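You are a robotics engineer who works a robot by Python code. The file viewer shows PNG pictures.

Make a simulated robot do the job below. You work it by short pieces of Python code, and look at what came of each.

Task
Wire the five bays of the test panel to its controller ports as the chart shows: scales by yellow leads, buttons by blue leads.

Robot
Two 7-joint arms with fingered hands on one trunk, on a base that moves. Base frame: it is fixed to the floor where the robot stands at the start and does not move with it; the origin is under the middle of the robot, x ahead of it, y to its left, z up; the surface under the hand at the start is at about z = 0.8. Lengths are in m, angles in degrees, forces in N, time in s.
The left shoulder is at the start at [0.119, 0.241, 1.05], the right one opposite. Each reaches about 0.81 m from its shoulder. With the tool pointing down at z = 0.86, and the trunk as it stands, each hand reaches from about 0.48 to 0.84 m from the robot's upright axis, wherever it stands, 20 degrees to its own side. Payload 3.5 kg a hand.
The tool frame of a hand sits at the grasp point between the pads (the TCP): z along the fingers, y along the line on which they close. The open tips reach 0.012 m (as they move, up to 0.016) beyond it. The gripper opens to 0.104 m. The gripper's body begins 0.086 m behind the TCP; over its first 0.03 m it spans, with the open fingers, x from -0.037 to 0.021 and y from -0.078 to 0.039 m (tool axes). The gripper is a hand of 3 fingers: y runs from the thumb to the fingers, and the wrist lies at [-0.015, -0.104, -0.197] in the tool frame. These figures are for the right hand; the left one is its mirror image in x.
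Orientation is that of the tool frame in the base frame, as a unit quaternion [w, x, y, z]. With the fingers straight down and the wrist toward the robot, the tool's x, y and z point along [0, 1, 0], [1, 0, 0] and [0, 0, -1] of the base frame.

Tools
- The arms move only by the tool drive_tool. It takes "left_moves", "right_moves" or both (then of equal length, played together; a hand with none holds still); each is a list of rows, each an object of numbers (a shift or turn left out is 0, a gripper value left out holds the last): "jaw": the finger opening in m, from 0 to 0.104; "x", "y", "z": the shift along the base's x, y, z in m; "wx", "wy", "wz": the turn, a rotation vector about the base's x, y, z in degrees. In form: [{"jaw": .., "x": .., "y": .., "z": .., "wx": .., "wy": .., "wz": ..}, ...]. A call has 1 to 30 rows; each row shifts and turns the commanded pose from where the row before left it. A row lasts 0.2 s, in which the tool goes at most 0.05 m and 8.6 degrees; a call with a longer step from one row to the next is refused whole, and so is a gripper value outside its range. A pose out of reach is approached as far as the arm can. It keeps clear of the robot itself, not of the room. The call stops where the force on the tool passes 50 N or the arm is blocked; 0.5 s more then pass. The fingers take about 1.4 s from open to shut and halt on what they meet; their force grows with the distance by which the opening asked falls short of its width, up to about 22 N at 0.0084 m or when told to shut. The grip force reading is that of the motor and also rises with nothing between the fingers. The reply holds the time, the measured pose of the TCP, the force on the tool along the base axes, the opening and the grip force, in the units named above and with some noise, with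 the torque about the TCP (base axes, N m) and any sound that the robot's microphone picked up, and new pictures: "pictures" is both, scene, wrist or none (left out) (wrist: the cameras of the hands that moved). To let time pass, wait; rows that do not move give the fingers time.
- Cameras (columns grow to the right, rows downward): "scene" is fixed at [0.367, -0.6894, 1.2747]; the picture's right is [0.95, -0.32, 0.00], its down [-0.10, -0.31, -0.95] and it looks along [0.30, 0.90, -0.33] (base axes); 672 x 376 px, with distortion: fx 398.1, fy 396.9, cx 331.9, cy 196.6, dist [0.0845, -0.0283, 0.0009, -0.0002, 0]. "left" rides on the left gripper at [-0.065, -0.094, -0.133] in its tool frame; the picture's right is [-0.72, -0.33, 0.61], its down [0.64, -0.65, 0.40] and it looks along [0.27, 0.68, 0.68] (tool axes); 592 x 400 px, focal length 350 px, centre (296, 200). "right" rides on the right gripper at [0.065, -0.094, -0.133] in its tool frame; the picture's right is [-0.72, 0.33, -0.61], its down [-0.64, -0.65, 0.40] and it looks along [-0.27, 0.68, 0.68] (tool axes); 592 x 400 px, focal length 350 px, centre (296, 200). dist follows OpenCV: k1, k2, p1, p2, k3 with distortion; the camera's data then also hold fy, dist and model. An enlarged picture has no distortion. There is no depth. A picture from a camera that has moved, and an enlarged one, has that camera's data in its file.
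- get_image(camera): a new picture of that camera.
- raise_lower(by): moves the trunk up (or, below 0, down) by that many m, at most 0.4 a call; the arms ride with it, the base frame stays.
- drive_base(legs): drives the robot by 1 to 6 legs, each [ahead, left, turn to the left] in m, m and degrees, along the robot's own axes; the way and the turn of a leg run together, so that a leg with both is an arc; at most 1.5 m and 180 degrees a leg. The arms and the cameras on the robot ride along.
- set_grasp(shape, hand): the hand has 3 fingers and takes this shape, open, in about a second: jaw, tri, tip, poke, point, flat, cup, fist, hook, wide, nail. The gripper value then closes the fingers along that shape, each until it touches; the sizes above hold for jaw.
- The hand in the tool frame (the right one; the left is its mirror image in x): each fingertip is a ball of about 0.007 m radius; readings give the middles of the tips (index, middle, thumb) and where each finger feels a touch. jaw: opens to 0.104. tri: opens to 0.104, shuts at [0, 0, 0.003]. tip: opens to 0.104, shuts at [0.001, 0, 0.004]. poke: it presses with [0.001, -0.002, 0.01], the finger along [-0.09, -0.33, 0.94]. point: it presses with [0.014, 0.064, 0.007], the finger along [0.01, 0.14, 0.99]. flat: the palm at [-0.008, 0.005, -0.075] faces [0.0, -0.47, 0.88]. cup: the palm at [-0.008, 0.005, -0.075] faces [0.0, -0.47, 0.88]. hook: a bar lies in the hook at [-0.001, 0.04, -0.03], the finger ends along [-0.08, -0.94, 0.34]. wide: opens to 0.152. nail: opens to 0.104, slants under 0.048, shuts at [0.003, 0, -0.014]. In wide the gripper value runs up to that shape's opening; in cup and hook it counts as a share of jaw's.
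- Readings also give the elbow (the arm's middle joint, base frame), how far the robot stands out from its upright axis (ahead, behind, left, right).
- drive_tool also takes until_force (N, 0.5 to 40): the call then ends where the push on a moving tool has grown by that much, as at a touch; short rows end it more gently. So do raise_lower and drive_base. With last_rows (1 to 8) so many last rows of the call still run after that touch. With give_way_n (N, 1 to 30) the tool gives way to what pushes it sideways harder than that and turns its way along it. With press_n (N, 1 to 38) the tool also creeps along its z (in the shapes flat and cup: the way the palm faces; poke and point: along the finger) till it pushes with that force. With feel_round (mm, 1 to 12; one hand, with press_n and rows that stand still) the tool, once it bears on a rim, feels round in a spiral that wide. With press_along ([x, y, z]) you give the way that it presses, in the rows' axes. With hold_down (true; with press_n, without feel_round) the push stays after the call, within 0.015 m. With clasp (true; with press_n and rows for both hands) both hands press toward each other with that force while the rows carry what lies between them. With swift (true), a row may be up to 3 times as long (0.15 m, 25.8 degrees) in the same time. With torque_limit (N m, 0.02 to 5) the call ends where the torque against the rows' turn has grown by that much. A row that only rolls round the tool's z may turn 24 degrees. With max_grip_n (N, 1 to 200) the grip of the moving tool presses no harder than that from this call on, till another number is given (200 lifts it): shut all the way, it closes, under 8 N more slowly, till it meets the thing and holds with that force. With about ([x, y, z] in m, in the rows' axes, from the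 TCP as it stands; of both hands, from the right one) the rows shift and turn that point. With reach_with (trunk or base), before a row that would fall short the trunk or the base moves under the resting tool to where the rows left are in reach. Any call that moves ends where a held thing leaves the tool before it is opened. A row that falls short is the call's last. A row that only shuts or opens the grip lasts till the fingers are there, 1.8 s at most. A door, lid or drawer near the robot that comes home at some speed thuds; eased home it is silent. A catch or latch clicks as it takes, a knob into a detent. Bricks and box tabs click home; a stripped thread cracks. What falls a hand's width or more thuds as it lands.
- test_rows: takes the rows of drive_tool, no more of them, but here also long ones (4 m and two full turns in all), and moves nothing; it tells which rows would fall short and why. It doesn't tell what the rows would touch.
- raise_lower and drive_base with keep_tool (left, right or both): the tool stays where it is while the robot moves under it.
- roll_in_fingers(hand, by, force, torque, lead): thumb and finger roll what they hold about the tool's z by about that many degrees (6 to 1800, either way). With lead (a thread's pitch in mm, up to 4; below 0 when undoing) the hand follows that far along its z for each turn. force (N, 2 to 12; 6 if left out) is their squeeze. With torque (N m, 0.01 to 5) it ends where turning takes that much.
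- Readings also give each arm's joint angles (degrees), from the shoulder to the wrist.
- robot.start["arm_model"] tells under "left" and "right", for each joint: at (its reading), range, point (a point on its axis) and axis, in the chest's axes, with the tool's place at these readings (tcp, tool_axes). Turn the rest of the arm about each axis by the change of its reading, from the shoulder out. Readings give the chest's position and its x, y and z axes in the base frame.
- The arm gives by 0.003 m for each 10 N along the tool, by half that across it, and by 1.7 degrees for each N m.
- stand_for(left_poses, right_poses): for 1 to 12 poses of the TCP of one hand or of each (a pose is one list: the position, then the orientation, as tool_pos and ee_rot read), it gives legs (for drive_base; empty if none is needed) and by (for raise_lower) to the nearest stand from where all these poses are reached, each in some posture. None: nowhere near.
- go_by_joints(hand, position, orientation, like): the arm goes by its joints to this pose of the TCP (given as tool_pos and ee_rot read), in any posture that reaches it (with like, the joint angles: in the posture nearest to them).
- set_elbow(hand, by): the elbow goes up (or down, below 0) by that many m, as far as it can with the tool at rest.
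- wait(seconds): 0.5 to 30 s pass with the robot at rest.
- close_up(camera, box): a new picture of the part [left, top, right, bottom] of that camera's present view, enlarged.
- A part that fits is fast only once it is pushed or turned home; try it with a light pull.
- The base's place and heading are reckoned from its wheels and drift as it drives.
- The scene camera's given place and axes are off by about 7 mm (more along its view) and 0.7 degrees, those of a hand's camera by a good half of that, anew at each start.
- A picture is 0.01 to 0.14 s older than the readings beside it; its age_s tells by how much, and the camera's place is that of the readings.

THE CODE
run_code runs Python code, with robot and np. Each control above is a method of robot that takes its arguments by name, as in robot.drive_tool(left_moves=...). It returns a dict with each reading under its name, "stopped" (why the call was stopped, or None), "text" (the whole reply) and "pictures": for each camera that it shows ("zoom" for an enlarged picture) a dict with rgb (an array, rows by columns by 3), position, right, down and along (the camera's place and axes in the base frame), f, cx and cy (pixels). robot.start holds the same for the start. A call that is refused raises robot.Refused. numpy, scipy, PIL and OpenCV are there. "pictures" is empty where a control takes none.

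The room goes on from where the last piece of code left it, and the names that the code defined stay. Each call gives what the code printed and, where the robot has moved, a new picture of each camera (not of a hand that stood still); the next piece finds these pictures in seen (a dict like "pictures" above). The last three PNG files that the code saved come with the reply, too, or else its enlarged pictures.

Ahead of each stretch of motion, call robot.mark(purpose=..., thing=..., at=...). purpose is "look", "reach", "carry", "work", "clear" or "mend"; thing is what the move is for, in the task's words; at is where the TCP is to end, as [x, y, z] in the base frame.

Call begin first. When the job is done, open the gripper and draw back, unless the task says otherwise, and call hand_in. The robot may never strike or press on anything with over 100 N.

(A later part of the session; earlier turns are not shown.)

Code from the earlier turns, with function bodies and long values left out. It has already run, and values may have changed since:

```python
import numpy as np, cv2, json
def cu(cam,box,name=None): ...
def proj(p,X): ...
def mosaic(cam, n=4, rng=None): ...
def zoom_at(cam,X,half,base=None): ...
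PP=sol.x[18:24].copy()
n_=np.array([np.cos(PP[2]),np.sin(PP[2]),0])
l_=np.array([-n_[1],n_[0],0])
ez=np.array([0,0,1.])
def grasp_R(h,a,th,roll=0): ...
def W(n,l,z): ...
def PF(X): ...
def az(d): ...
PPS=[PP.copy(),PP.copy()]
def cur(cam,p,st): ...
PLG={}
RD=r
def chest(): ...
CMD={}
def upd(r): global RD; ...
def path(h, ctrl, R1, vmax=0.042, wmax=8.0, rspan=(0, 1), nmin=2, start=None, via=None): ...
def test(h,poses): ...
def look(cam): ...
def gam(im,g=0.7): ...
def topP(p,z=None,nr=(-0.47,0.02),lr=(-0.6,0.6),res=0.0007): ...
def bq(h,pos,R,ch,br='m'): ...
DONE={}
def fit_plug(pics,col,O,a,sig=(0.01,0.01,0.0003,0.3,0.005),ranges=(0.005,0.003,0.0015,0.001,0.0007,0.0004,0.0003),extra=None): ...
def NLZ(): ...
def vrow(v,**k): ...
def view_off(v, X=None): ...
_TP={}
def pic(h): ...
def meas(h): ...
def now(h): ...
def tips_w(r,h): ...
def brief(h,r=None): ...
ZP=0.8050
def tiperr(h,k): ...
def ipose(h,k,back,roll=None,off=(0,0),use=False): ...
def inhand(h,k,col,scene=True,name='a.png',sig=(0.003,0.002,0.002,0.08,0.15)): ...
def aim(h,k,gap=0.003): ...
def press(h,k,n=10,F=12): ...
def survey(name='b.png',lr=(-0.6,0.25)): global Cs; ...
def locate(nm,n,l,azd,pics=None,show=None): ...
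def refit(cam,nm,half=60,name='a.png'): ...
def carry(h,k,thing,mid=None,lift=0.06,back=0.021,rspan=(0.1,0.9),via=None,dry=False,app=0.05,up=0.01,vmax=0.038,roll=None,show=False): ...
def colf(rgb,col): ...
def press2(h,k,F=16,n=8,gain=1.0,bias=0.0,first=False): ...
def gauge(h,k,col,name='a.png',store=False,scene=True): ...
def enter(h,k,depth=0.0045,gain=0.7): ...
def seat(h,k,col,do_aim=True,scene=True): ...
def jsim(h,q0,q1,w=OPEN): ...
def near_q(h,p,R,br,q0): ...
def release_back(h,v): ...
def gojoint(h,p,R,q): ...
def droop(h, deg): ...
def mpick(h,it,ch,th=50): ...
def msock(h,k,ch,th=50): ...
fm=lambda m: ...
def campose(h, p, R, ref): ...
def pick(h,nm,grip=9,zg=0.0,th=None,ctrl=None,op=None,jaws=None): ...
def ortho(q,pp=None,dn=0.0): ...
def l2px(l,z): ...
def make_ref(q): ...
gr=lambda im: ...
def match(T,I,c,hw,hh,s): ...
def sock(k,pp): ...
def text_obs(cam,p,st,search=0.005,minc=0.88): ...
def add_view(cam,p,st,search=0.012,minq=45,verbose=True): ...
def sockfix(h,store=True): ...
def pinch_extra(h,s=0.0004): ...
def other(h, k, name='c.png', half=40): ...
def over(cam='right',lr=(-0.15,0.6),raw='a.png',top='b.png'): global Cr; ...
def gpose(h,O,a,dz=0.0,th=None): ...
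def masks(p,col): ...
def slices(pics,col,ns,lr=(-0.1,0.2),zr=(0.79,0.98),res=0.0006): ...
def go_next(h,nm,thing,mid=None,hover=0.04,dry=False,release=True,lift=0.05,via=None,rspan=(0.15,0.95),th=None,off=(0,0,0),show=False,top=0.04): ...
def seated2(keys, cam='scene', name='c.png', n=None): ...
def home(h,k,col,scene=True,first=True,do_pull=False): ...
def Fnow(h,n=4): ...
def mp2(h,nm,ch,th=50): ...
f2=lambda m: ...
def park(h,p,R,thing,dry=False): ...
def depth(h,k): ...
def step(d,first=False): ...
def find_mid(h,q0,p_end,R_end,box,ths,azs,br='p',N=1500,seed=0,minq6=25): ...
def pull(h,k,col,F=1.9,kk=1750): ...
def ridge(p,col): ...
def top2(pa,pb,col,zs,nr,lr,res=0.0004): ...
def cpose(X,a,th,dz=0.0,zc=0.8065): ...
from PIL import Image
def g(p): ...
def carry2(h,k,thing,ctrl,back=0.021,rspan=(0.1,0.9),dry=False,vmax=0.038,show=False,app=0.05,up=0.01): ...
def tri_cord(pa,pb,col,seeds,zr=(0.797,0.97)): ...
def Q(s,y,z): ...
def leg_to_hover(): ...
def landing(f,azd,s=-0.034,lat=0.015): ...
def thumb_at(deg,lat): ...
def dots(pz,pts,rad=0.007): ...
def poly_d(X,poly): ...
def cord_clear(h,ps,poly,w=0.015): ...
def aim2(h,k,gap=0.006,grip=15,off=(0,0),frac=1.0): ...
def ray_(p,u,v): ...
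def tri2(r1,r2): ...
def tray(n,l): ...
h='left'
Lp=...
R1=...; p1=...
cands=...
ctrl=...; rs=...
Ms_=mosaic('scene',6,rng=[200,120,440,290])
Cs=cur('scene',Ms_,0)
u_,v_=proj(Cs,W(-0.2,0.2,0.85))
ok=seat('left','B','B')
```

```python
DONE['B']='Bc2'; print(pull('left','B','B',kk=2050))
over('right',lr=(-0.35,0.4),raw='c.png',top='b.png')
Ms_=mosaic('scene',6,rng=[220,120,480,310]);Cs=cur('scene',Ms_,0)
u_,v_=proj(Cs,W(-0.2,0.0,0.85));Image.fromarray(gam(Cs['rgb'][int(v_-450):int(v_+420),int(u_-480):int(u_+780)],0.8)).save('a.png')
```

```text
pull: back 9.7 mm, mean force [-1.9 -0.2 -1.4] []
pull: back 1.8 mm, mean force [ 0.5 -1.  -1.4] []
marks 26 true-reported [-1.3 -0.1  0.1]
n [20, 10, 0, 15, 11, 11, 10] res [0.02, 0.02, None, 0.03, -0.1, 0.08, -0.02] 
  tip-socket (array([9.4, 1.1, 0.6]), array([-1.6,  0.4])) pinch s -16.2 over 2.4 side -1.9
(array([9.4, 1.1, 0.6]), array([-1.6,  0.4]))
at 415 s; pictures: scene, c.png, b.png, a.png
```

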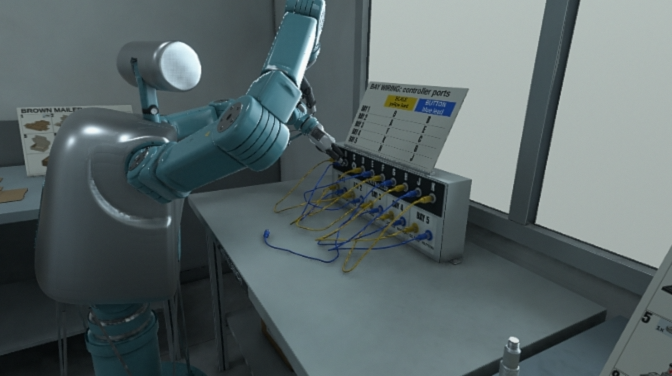

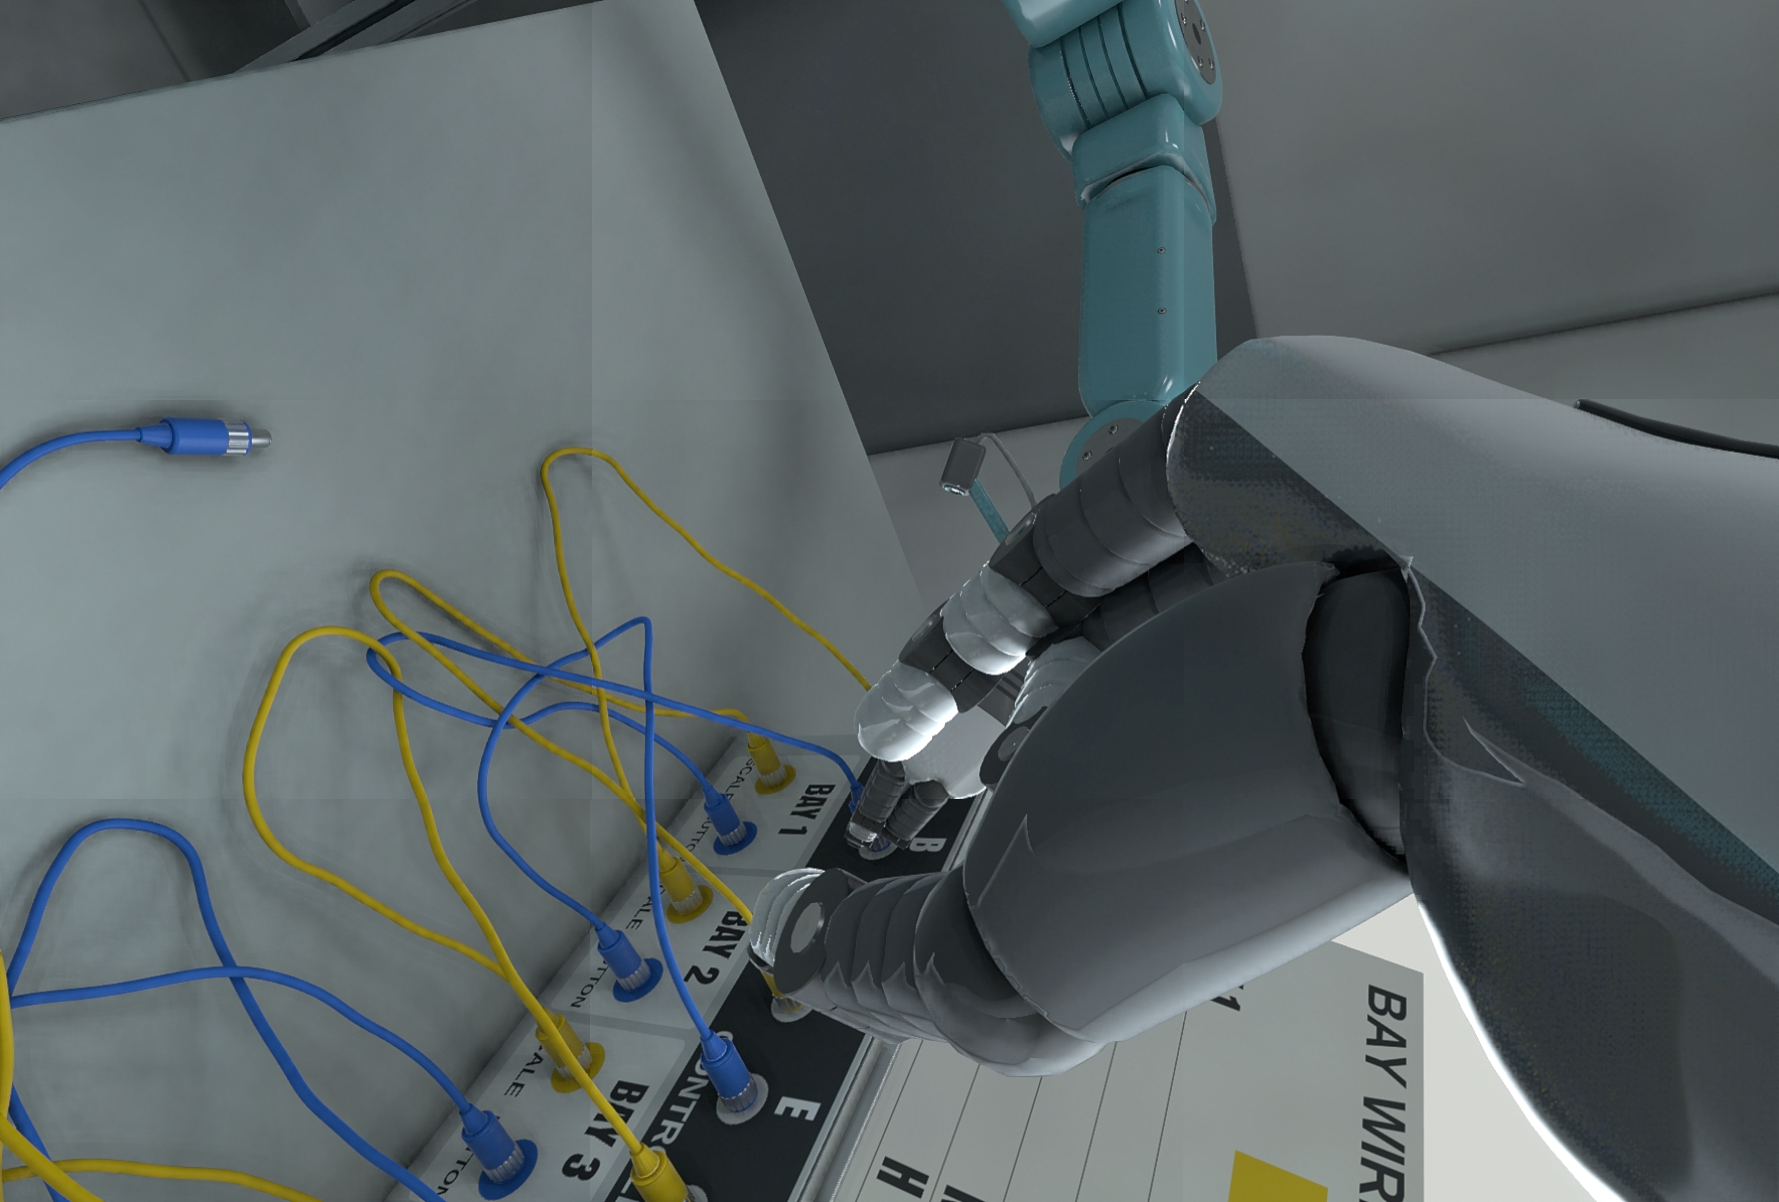

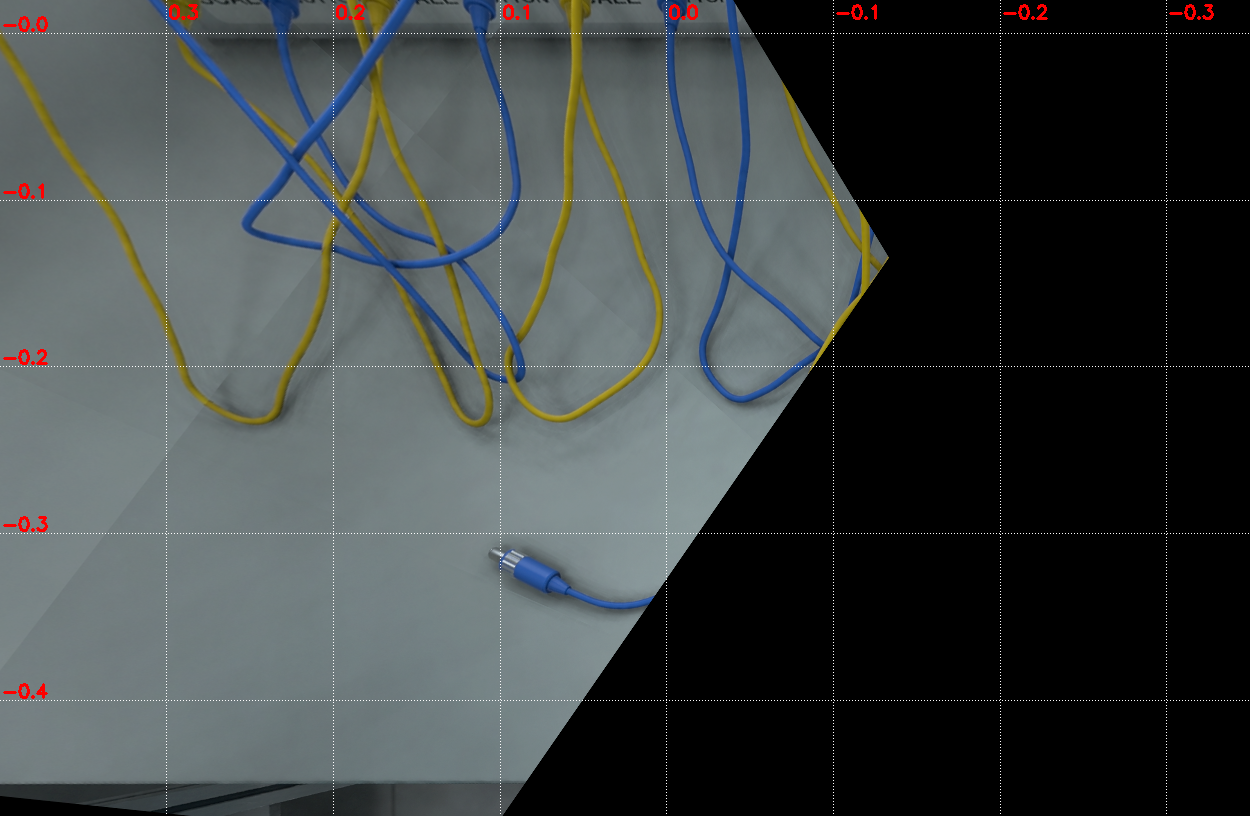

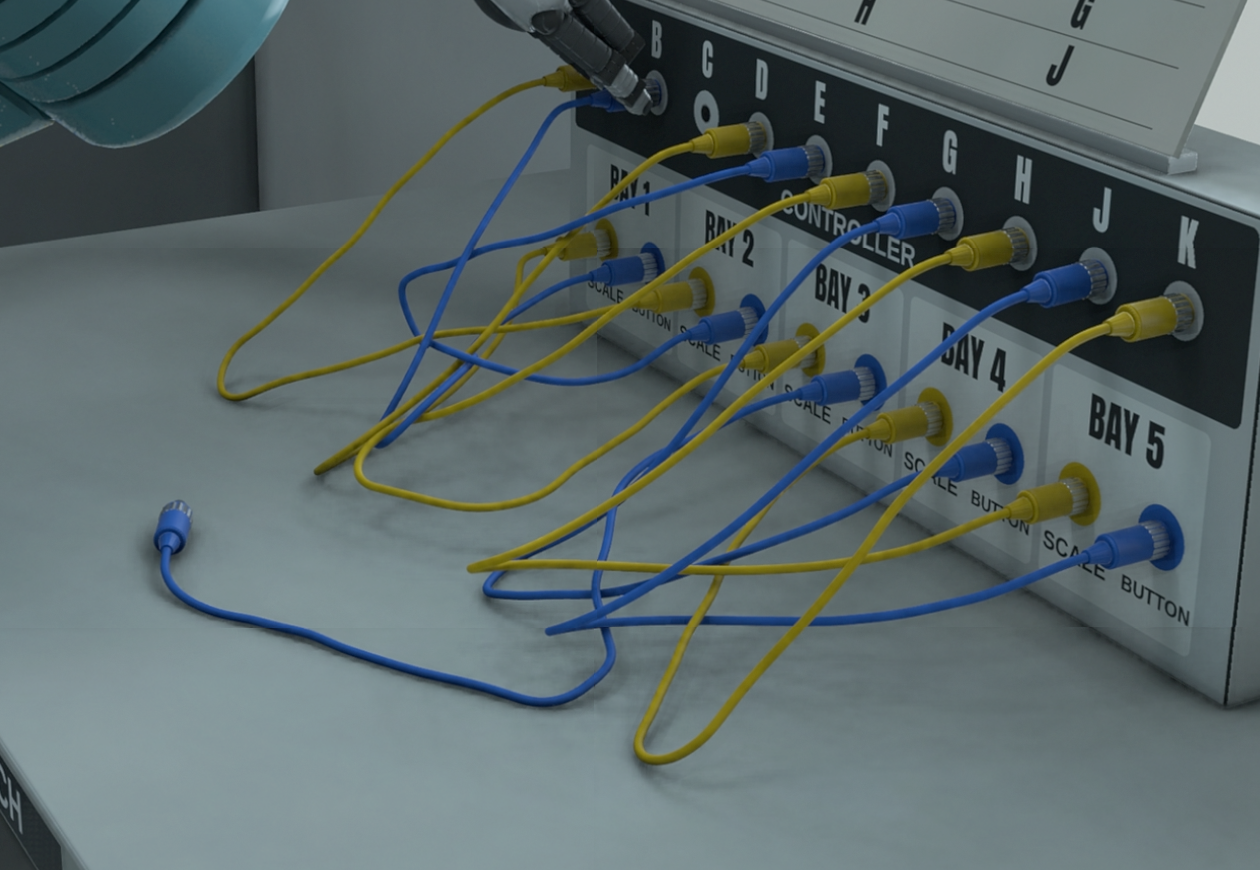

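```python
seated2(['A','B','D','E','F','S2','S1','B1'],name='c.png')
z=cu('scene',[310,225,385,275]);Image.fromarray(gam(z['rgb'],0.75)).resize((1344,int(1344*z['rgb'].shape[0]/z['rgb'].shape[1])),Image.LANCZOS).save('a.png')
Image.fromarray(topP(Cs,z=0.80,lr=(-0.35,0.3),res=0.0006)).save('b.png')
```

```text
A [-0.2  0.   0.1] 35 | cam [0.3 0.6 0.1] 39
B [-0.9 -0.  -0.1] 22 | cam [0.3 0.6 0.1] 39
D [-1.1 -0.1  0.1] 53 | cam [0.3 0.6 0.1] 39
E [-1.2 -0.1  0.1] 44 | cam [0.3 0.6 0. ] 39
F [-1.3 -0.1  0. ] 59 | cam [0.3 0.6 0. ] 39
S2 [0.  0.1 0.2] 39 | cam [0.2 0.6 0.1] 39
S1 [-0.1  0.   0.1] 44 | cam [0.2 0.6 0.1] 39
B1 [0.3 0.1 0.1] 53 | cam [0.2 0.6 0.1] 39
at 415 s; pictures: c.png, a.png, b.png
```

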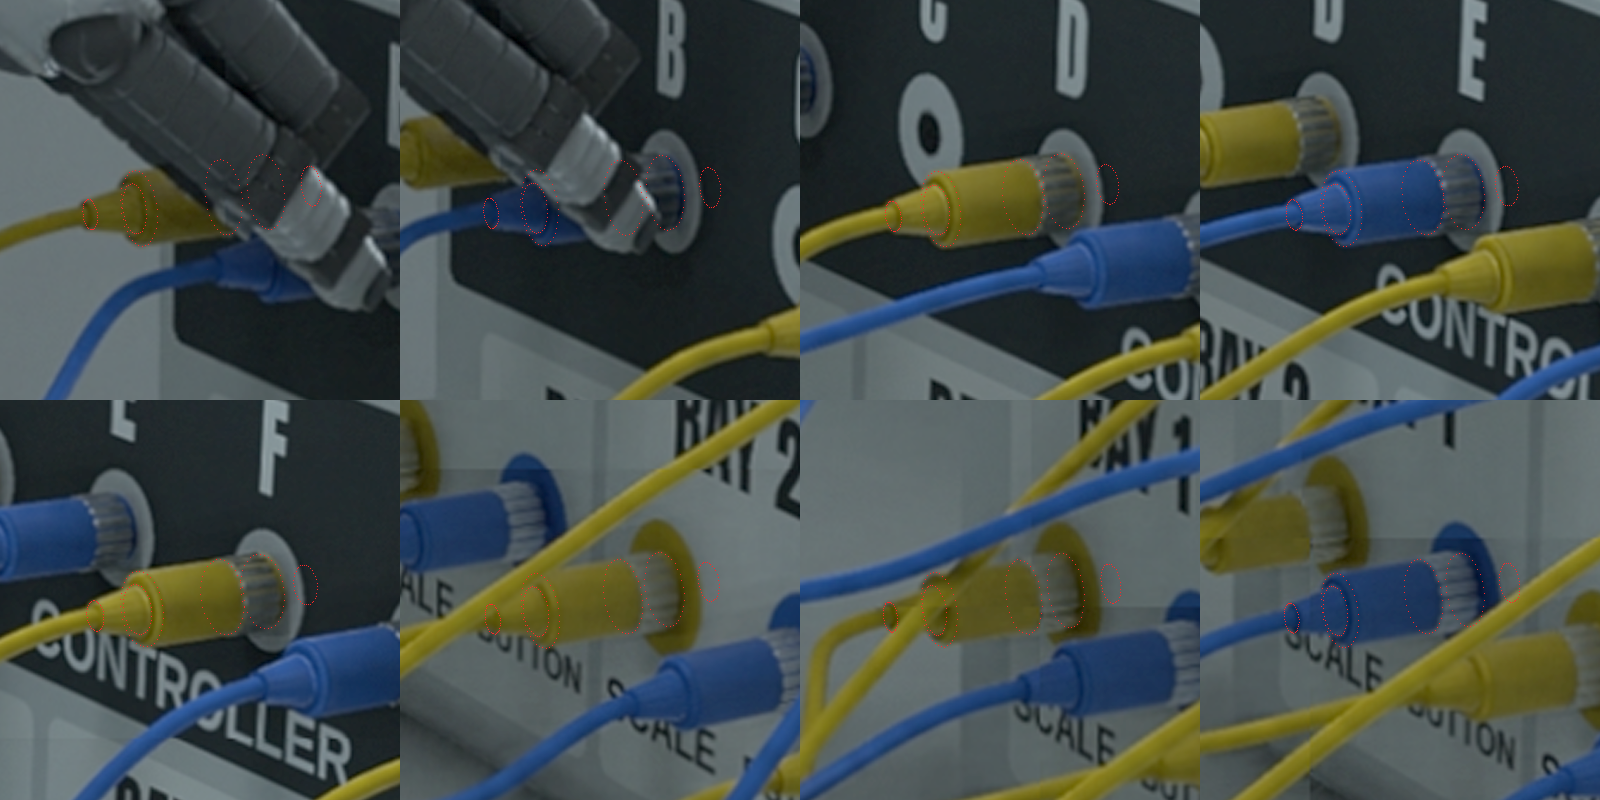

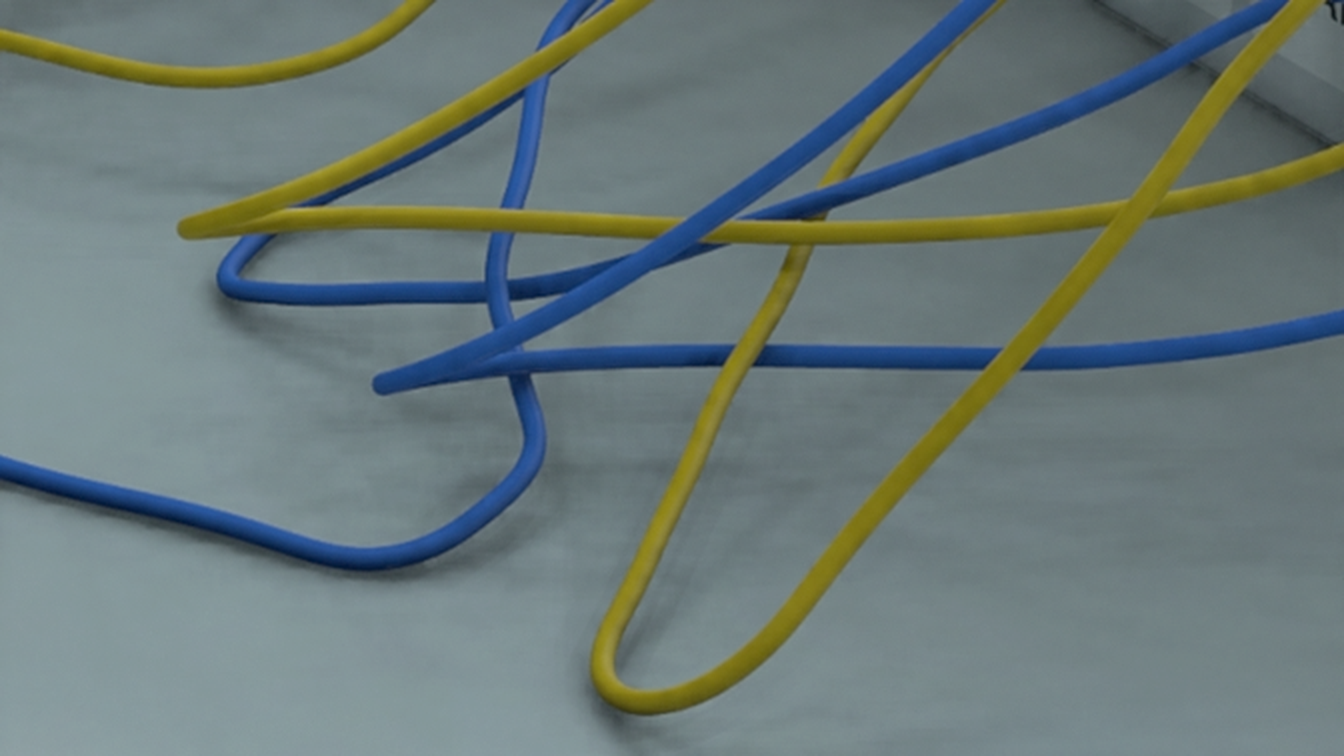

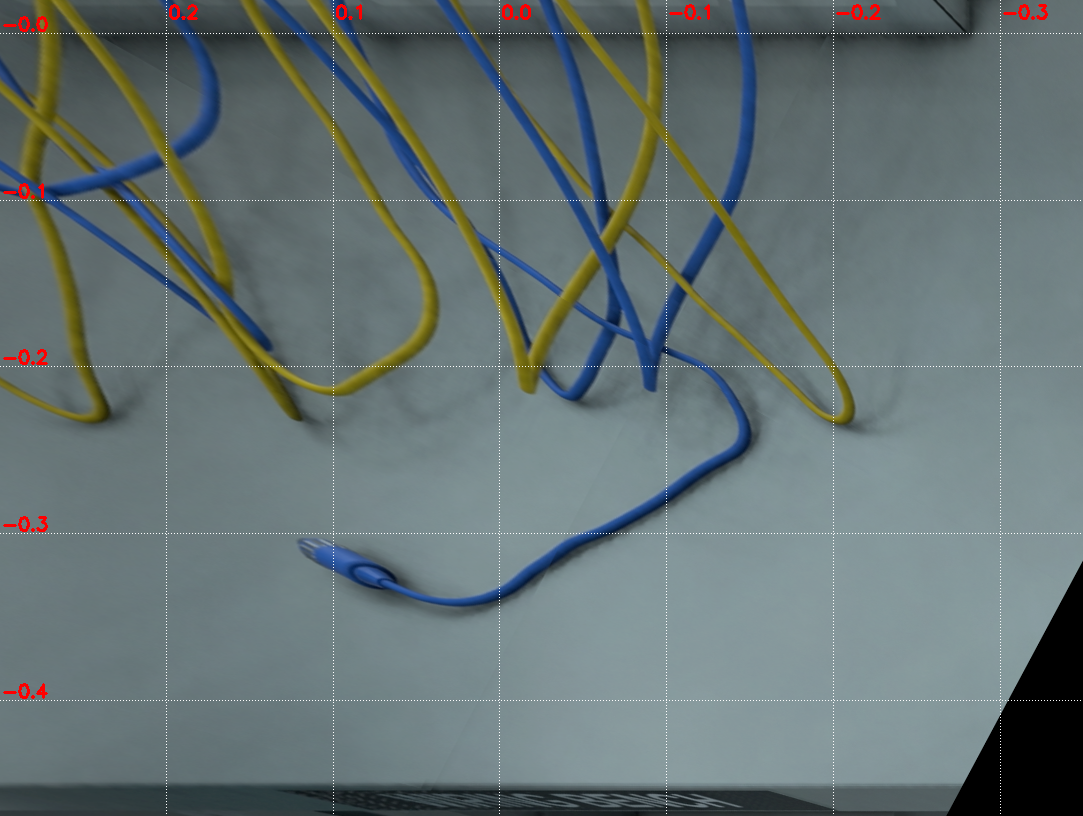

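```python
up=['A','B','D','E','F','G','H','J','K']
seated2(up+['S3','B3','S4','B4','S5','B5','B2'],name='c.png')
print('left');seated2(['A','D','E','F','G','H','S1','B1','S2','B2','S3','B3'],cam='left',name='b.png')
sc_=look('scene')[0];ims=[]
for k in ['D','E','F','G','H','J']:
    z=cur('scene',zoom_at('scene',sock(k,PP)-0.008*n_,14,sc_),0);ims.append(cv2.resize(gam(z['rgb'],0.7),(560,313)))
Image.fromarray(np.vstack([np.hstack(ims[:3]),np.hstack(ims[3:])])).save('a.png')
```

```text
A [-0.2  0.   0.1] 35 | cam [0.3 0.6 0.1] 39
B [-0.9 -0.  -0.1] 22 | cam [0.3 0.6 0.1] 39
D [-1.1 -0.1  0.1] 53 | cam [0.3 0.6 0.1] 39
E [-1.1 -0.1  0.1] 42 | cam [0.3 0.6 0. ] 39
F [-1.3 -0.1  0. ] 59 | cam [0.3 0.6 0. ] 39
G [-0.3 -0.1 -0. ] 57 | cam [0.3 0.6 0. ] 39
H [-0.2 -0.   0.1] 59 | cam [0.4 0.6 0. ] 39
J [-0.1  0.2  0.3] 39 | cam [ 0.4  0.6 -0. ] 39
K [-0.2 -0.1  0.2] 60 | cam [ 0.4  0.6 -0. ] 39
S3 [-0.3  0.1  0. ] 45 | cam [0.2 0.6 0. ] 39
B3 [-1.  -0.1 -0. ] 61 | cam [0.2 0.6 0. ] 39
S4 [0.2 0.1 0.2] 61 | cam [0.2 0.6 0. ] 39
B4 [-0.1  0.   0. ] 40 | cam [0.2 0.6 0. ] 39
S5 [-0.2  0.   0.1] 61 | cam [ 0.3  0.6 -0. ] 39
B5 [-0.7 -0.   0. ] 61 | cam [ 0.3  0.6 -0. ] 39
B2 [-0.5  0.1  0.2] 53 | cam [0.2 0.6 0.1] 39
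left
A [-0.1  0.2 -0.2] 55 | cam [-1.2 -0.2  0.1] 26
D [-0.  -0.1  0.1] 58 | cam [-1.5 -0.2  0.1] 26
E [ 0.4 -0.   0.1] 52 | cam [-1.5 -0.2  0.2] 26
F [ 0.1 -0.1  0.2] 52 | cam [-1.6 -0.2  0.2] 26
G [-0.1 -0.   0.2] 43 | cam [-1.7 -0.2  0.2] 26
H [-0.8  0.   0. ] 35 | cam [-1.8 -0.2  0.2] 26
S1 [ 0.1  0.1 -0.3] 61 | cam [-1.2 -0.2  0.1] 26
B1 [-0.2  0.1 -0.1] 60 | cam [-1.3 -0.2  0.1] 26
S2 [ 0.2  0.  -0. ] 53 | cam [-1.4 -0.2  0.1] 26
B2 [-0.9 -0.   0. ] 37 | cam [-1.5 -0.2  0.1] 26
S3 [ 0.1 -0.   0. ] 52 | cam [-1.5 -0.2  0.2] 26
B3 [ 0.2 -0.1  0.1] 53 | cam [-1.6 -0.2  0.2] 26
at 415 s; pictures: c.png, b.png, a.png
```

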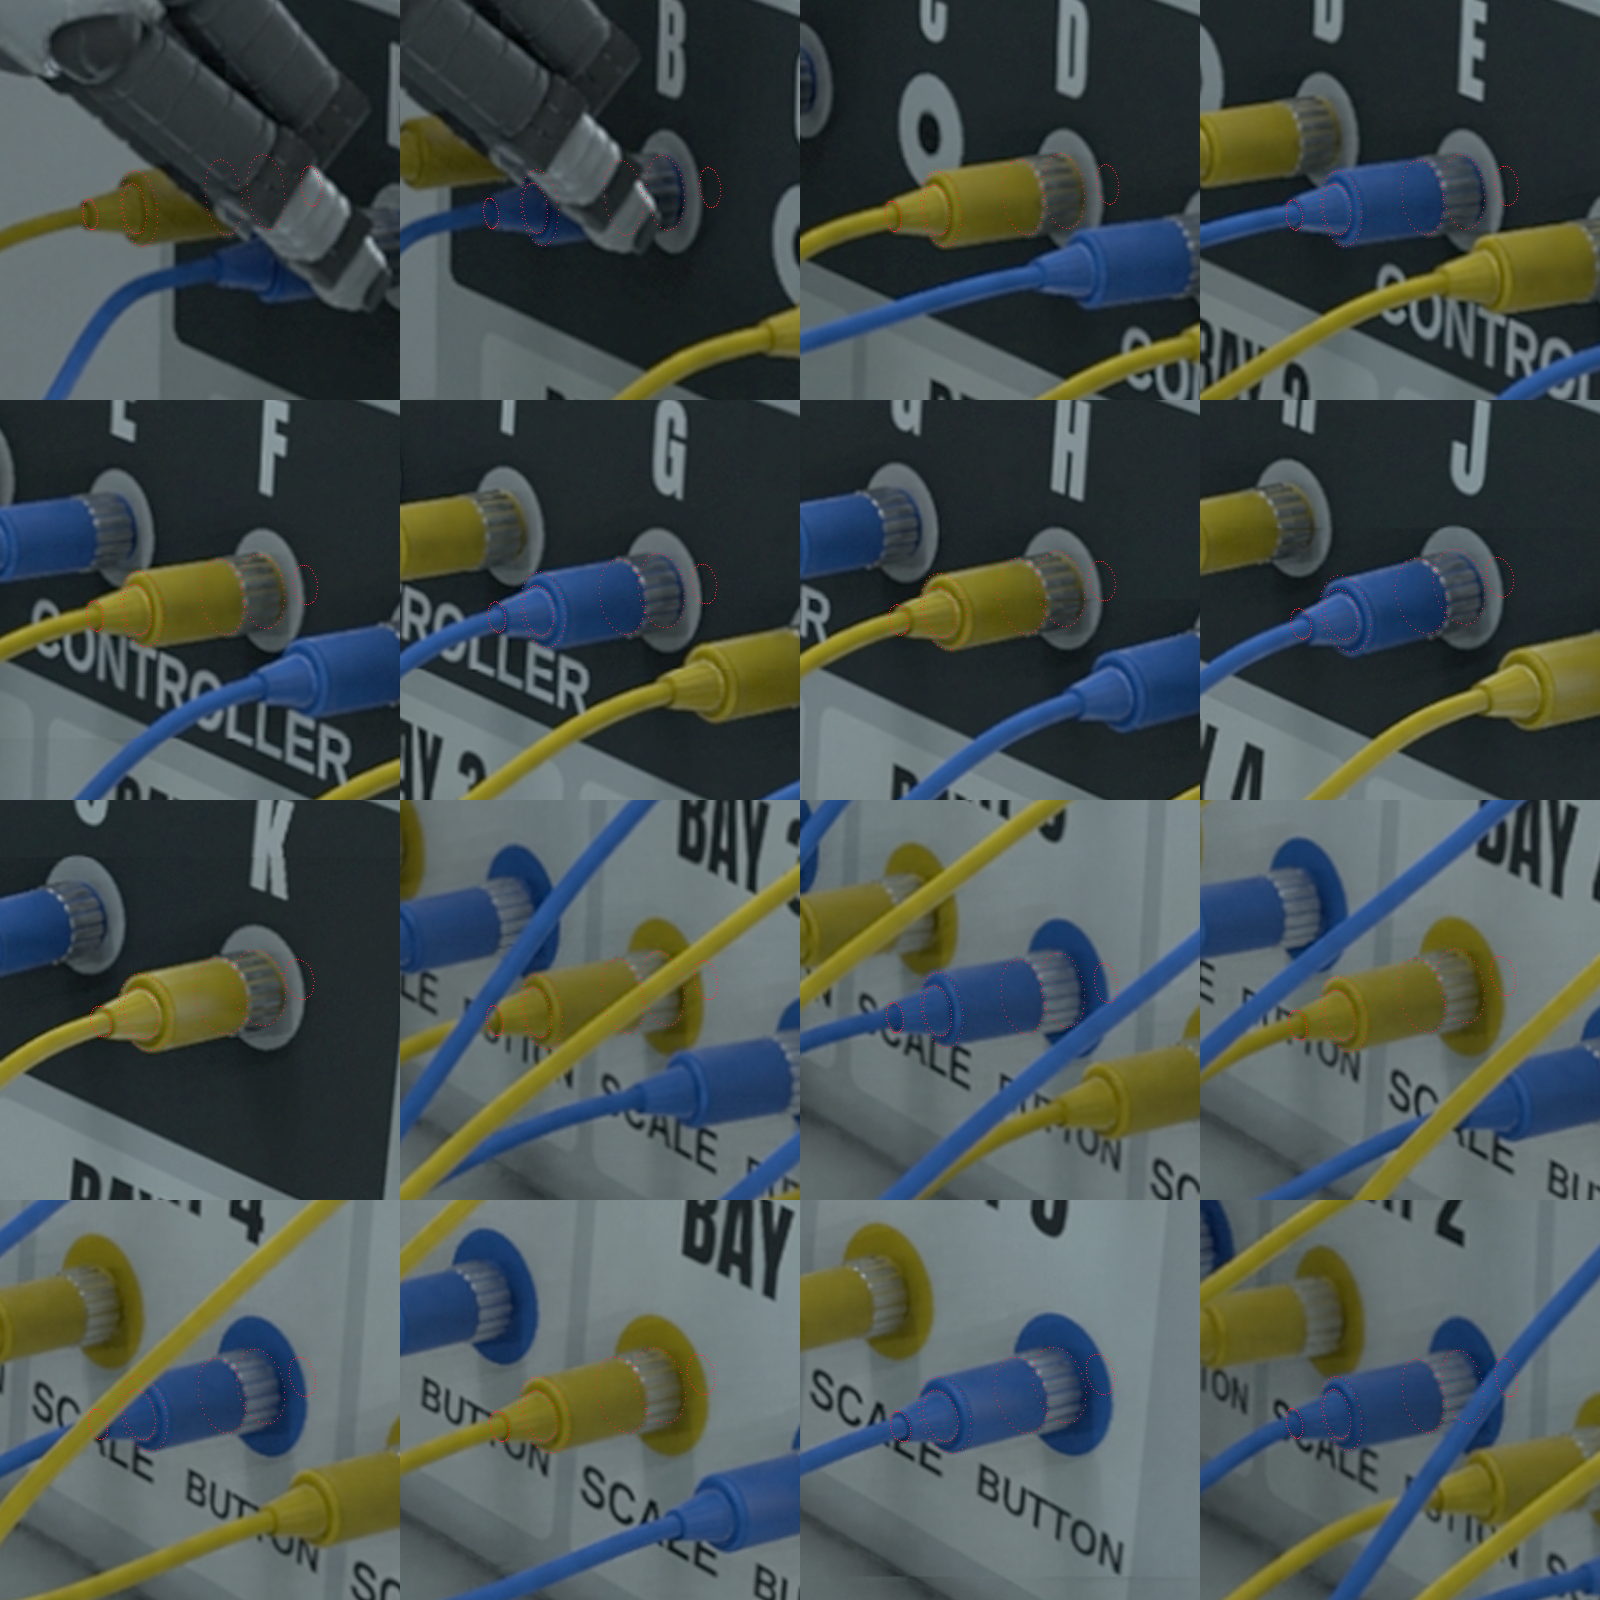

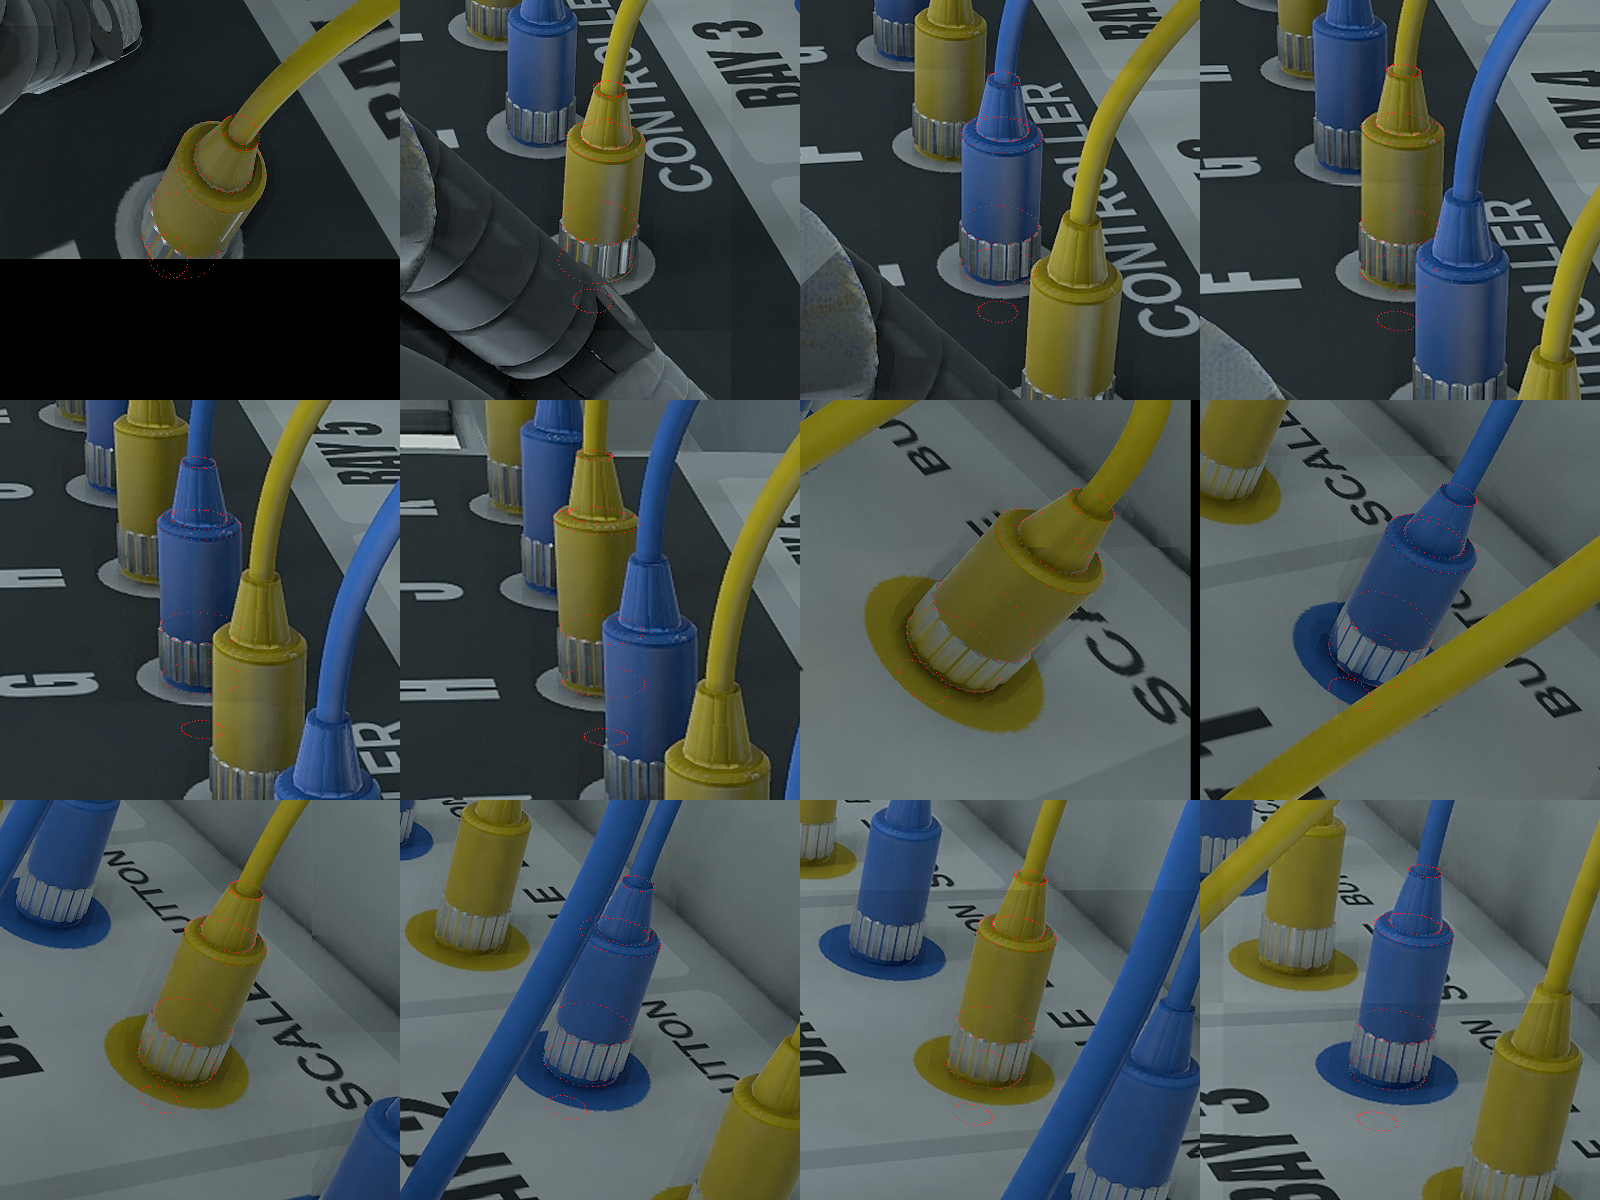

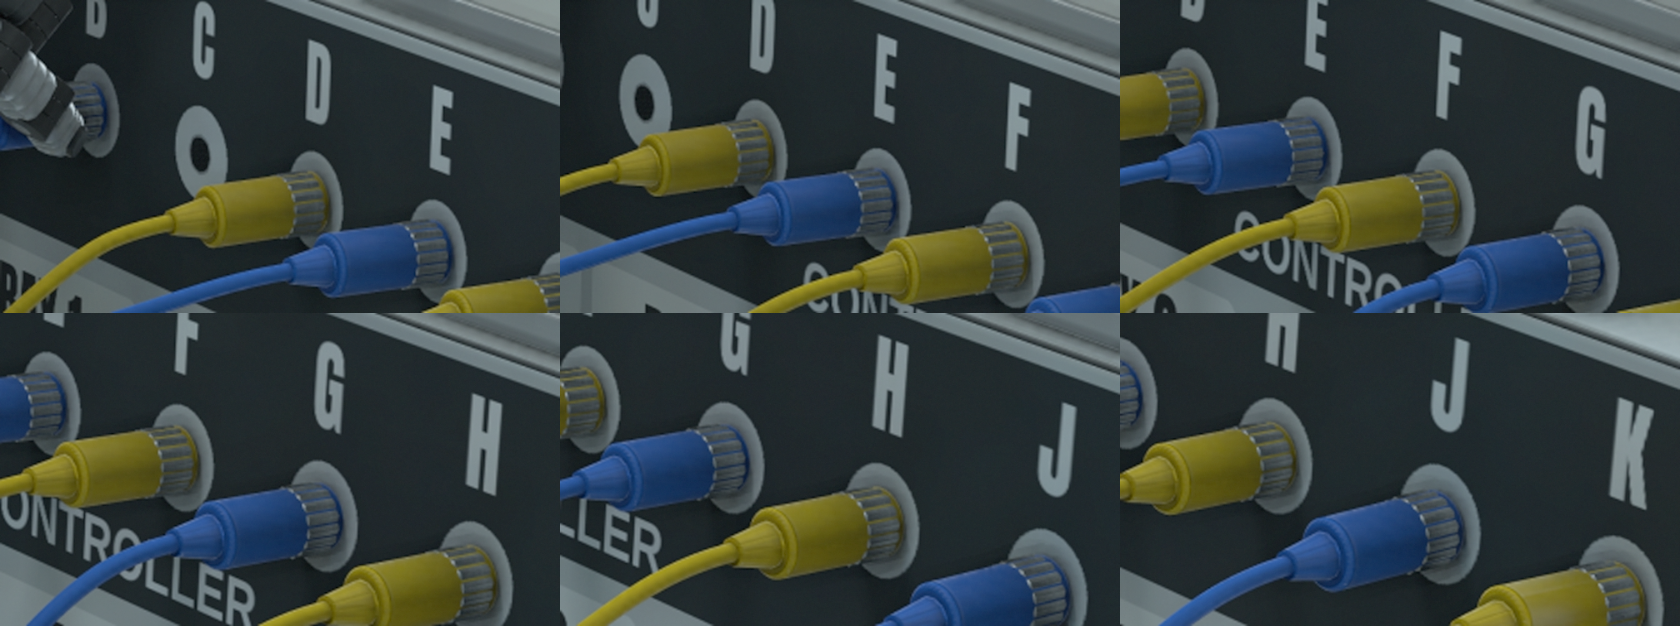

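```python
from scipy.ndimage import map_coordinates, gaussian_filter
from scipy.optimize import least_squares
def ring_fit(z,k,rad=None):
    c0=sock(k,PP);im=z['rgb'].astype(float);lower=len(k)==2
    if not lower: F_=im.mean(2)
    elif k[0]=='S': F_=(im[...,0]+im[...,1])/2-im[...,2]
    else: F_=im[...,2]-(im[...,0]+im[...,1])/2
    F_=gaussian_filter(F_,1.0);view=z['position']-c0;vp=view-n_*(view@n_);occ=-vp/np.linalg.norm(vp)   # the plug hides the ring on the side away from the camera
    rs=np.arange(0.0095,0.0175,0.00005);pts=[]
    for t in np.linspace(0,2*np.pi,120,endpoint=False):
        e=np.cos(t)*l_+np.sin(t)*ez
        if e@occ>0.35: continue
        X=c0+rs[:,None]*e;d=X-z['position'];w=d@z['along'];uu=z['cx']+z['f']*(d@z['right'])/w;vv=z['cy']+z['f']*(d@z['down'])/w
        if uu.min()<0 or vv.min()<0 or uu.max()>F_.shape[1]-1 or vv.max()>F_.shape[0]-1: continue
        pr=map_coordinates(F_,[vv,uu],order=1);g1=-np.gradient(gaussian_filter(pr,3));i=g1.argmax()
        if 5<i<len(rs)-6 and pr[max(0,i-15)]-pr[min(len(rs)-1,i+15)]>12: pts.append(rs[i]*np.array([np.cos(t),np.sin(t)]))
    pts=np.array(pts)
    if len(pts)<20: return None
    fr=lambda x:np.linalg.norm(pts-x[:2],axis=1)-(rad or x[2])
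    s=least_squares(fr,[0,0,0.0125],loss='cauchy',f_scale=0.0001);res=fr(s.x)
    return s.x[:2],(rad or s.x[2]),int((np.abs(res)<0.0002).sum())
def depth3(k,cam,base,rad=None,px=None):
    st=0 if cam=='scene' else len(PPS)-1;c0=sock(k,PP)
    f0=398 if cam=='scene' else 350;pz=cur(cam,base,st);dist=(c0-pz['position'])@pz['along']
    z=cur(cam,zoom_at(cam,c0-0.014*n_,px or max(36,0.055*f0/dist),base),st);rf=ring_fit(z,k,rad)
    if rf is None: return None
    z['position']=z['position']-rf[0][0]*l_-rf[0][1]*ez
    f=fit_plug([z],'Y' if DONE[k][0]=='Y' else 'B',c0,n_,sig=(0.005,0.0001,0.0001,0.02,0.02),ranges=(0.003,0.0015,0.001))
    if f is None: return None
    return round((f['O']-c0)@n_*1e3,2),sum(f['n']),(rf[0]*1e3).round(1).tolist(),round(rf[1]*1e3,2),rf[2]
sc_=look('scene')[0];pl_=look('left')[0];pr__=look('right')[0]
for k in ['D','E','F','G','H','J','K','B1','S2','B2','S3','B3','S4','B4','S5','B5']:
    print(k,'scene',depth3(k,'scene',sc_),'left',depth3(k,'left',pl_))
```

```text
D scene (np.float64(-1.12), 61, [-0.1, 0.0], np.float64(12.14), 44) left (np.float64(0.33), 59, [2.0, 0.3], np.float64(12.03), 31)
E scene (np.float64(-1.0), 59, [-0.2, -0.0], np.float64(12.21), 51) left (np.float64(0.5), 53, [2.7, 0.5], np.float64(11.99), 46)
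F scene (np.float64(-1.22), 61, [-0.2, -0.0], np.float64(12.24), 67) left (np.float64(0.14), 49, [3.4, 0.6], np.float64(11.94), 43)
G scene (np.float64(-0.22), 60, [-0.2, 0.0], np.float64(12.23), 74) left (np.float64(0.06), 44, [4.1, 0.5], np.float64(12.05), 41)
H scene (np.float64(0.02), 60, [-0.2, 0.0], np.float64(12.22), 74) left (np.float64(-0.53), 35, [5.1, 0.7], np.float64(11.91), 35)
J scene (np.float64(0.53), 14, [-0.1, -0.1], np.float64(12.23), 74) left (np.float64(-0.91), 15, [5.5, -2.0], np.float64(14.44), 15)
K scene (np.float64(-0.21), 59, [-0.1, -0.1], np.float64(12.22), 73) left (np.float64(-0.48), 32, [6.6, 0.0], np.float64(12.63), 22)
B1 scene (np.float64(0.13), 53, [-0.6, 0.1], np.float64(14.07), 39) left (np.float64(-0.04), 61, [1.0, 1.2], np.float64(14.01), 38)
S2 scene (np.float64(-0.02), 39, [-0.3, 0.1], np.float64(14.05), 54) left (np.float64(0.31), 53, [1.6, 1.3], np.float64(14.02), 73)
B2 scene (np.float64(-0.37), 48, [-0.2, -0.0], np.float64(14.1), 47) left (np.float64(-0.88), 39, [2.2, 1.3], np.float64(14.01), 51)
S3 scene (np.float64(-0.39), 46, [-0.3, 0.0], np.float64(14.04), 49) left (np.float64(0.36), 49, [2.8, 0.4], np.float64(14.92), 31)
B3 scene (np.float64(-1.06), 60, [-0.4, -0.1], np.float64(14.15), 49) left (np.float64(0.44), 53, [3.3, 1.5], np.float64(13.99), 62)
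S4 scene (np.float64(0.21), 61, [-0.3, -0.1], np.float64(14.13), 74) left (np.float64(0.32), 9, [2.3, -0.2], np.float64(14.92), 9)
B4 scene (np.float64(-0.03), 41, [-0.4, -0.2], np.float64(14.18), 66) left (np.float64(-0.69), 51, [4.6, 2.4], np.float64(13.25), 30)
S5 scene (np.float64(-0.12), 61, [-0.3, -0.1], np.float64(14.12), 72) left (np.float64(-0.03), 8, [5.1, 3.5], np.float64(12.08), 21)
B5 scene (np.float64(-0.68), 60, [-0.3, -0.1], np.float64(14.14), 74) left (np.float64(1.01), 24, [0.4, 1.0], np.float64(10.8), 7)
at 415 s; pictures: 2803_zoom.png, 2804_zoom.png, 2805_zoom.png
```

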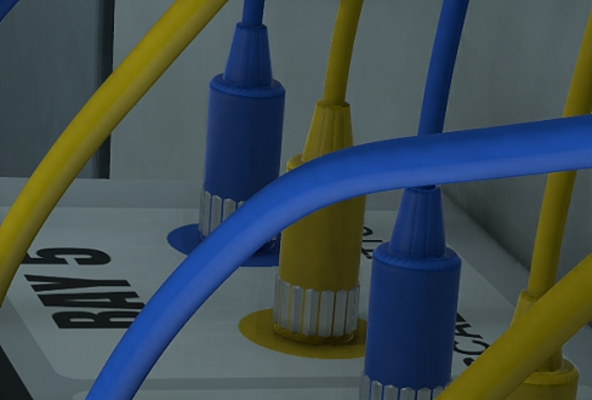

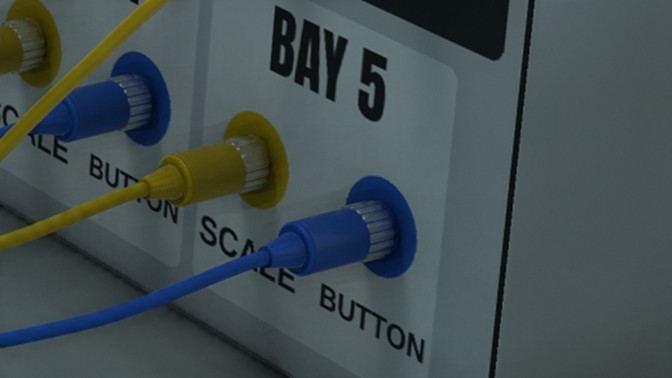

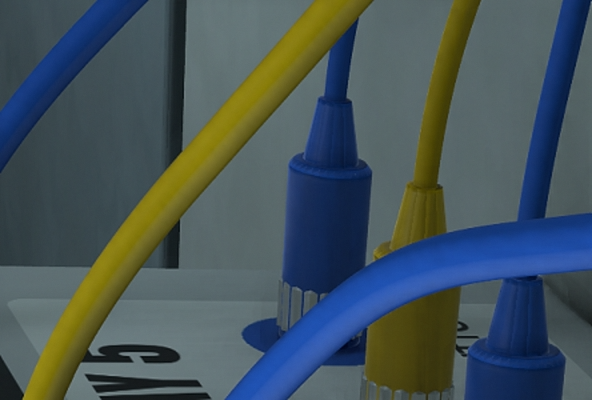

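```python
r=upd(robot.drive_tool(left_moves=[vrow(-0.001*n_-0.0002*l_),dict(),dict()]));CMD.pop('left',None)
print((np.array(r['left_mean force'])@NLZ()).round(1),[x for x in r['text'].split('\n') if 'heard' in x])
_TP.clear();print(gauge('left','B','B'))
zr_=cur('right',zoom_at('right',W(-0.322,0.078,ZP),45,pic('right')),len(PPS)-1)
i1=locate('Bd1',-0.322,0.078,63,pics=[zr_]);Image.fromarray(i1).save('b.png')
print(RD['right_grip_width'],RD['right_shape'],RD['right_joint angles'])
ps=go_next('right','Bd1','x',mid=[W(-0.31,0.03,1.05)],hover=0.035,dry=True,release=False,show=True,rspan=(0.05,0.9))
f=PLG['Bd1'];p,R=gpose('right',f['O'],f['a'])
print(test('right',ps+[(p,R)]).split('\n')[0])
for X_,azd in [((-0.35,0.17,0.825),63),((-0.365,0.255,0.84),63),((-0.365,0.255,0.84),80),((-0.33,0.25,0.93),40),((-0.2,0.17,0.99),10),((-0.02,0.13,0.962),0)]:
    print(X_,azd,bq('right',W(*X_),grasp_R('right',az(azd),50),chest(),'m'))
```

```text
[ 2.3 -0.  -0.3] []
marks 27 true-reported [-0.4 -0.6 -0.5]
n [19, 10, 0, 16, 11, 11, 10] res [-0.02, 0.01, None, -0.01, -0.11, 0.05, 0.01] 
  tip-socket (array([10. ,  0.4,  0.2]), array([-1.9,  0.8])) pinch s -17.3 over 2.0 side -1.3
(array([10. ,  0.4,  0.2]), array([-1.9,  0.8]))
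Bd1 O [-0.3161  0.0932  0.805 ] az 63.0 pitch -0.0 n [24, 10, 11, 8, 0, 0, 0] res [0.0, -0.02, 0.03, 0.07, None, None, None] sd [0.2 0.1 0.3 0.6 0.2]
0.0288 tip [150.5, 62.5, -84.9, 96.7, 136.3, -88.0, -54.8]
14 min clear panel/table/body-table/plugs [238.  35.  63. 182.] every row is in reach
[[-0.267 -0.059  1.157]
 [-0.276 -0.039  1.13 ]
 [-0.284 -0.021  1.102]
 [-0.292 -0.006  1.076]
 [-0.298  0.008  1.05 ]
 [-0.303  0.02   1.025]
 [-0.307  0.03   1.   ]
 [-0.311  0.04   0.976]
 [-0.315  0.048  0.952]
 [-0.318  0.056  0.929]
 [-0.321  0.063  0.905]
 [-0.323  0.069  0.88 ]
 [-0.325  0.073  0.857]
 [-0.325  0.074  0.844]]
every row is in reach
(-0.35, 0.17, 0.825) 63 (11, [67, 48, -66, 132, 101, -52, -103], [-0.41, -0.26, 0.92], 70)
(-0.365, 0.255, 0.84) 63 (14, [78, 32, -77, 130, 87, -46, -83], [-0.35, -0.19, 0.93], 70)
(-0.365, 0.255, 0.84) 80 (26, [76, 26, -71, 118, 107, -61, -110], [-0.34, -0.17, 0.91], 65)
(-0.33, 0.25, 0.93) 40 (5, [75, 22, -56, 138, 65, -68, -45], [-0.34, -0.15, 0.91], 55)
(-0.2, 0.17, 0.99) 10 (14, [73, 17, -36, 130, 54, -90, -39], [-0.33, -0.13, 0.91], 40)
(-0.02, 0.13, 0.962) 0 (50, [92, 28, -60, 93, 63, -56, -47], [-0.32, -0.18, 1.0], 65)
at 416 s; pictures: scene, a.png, b.png
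```

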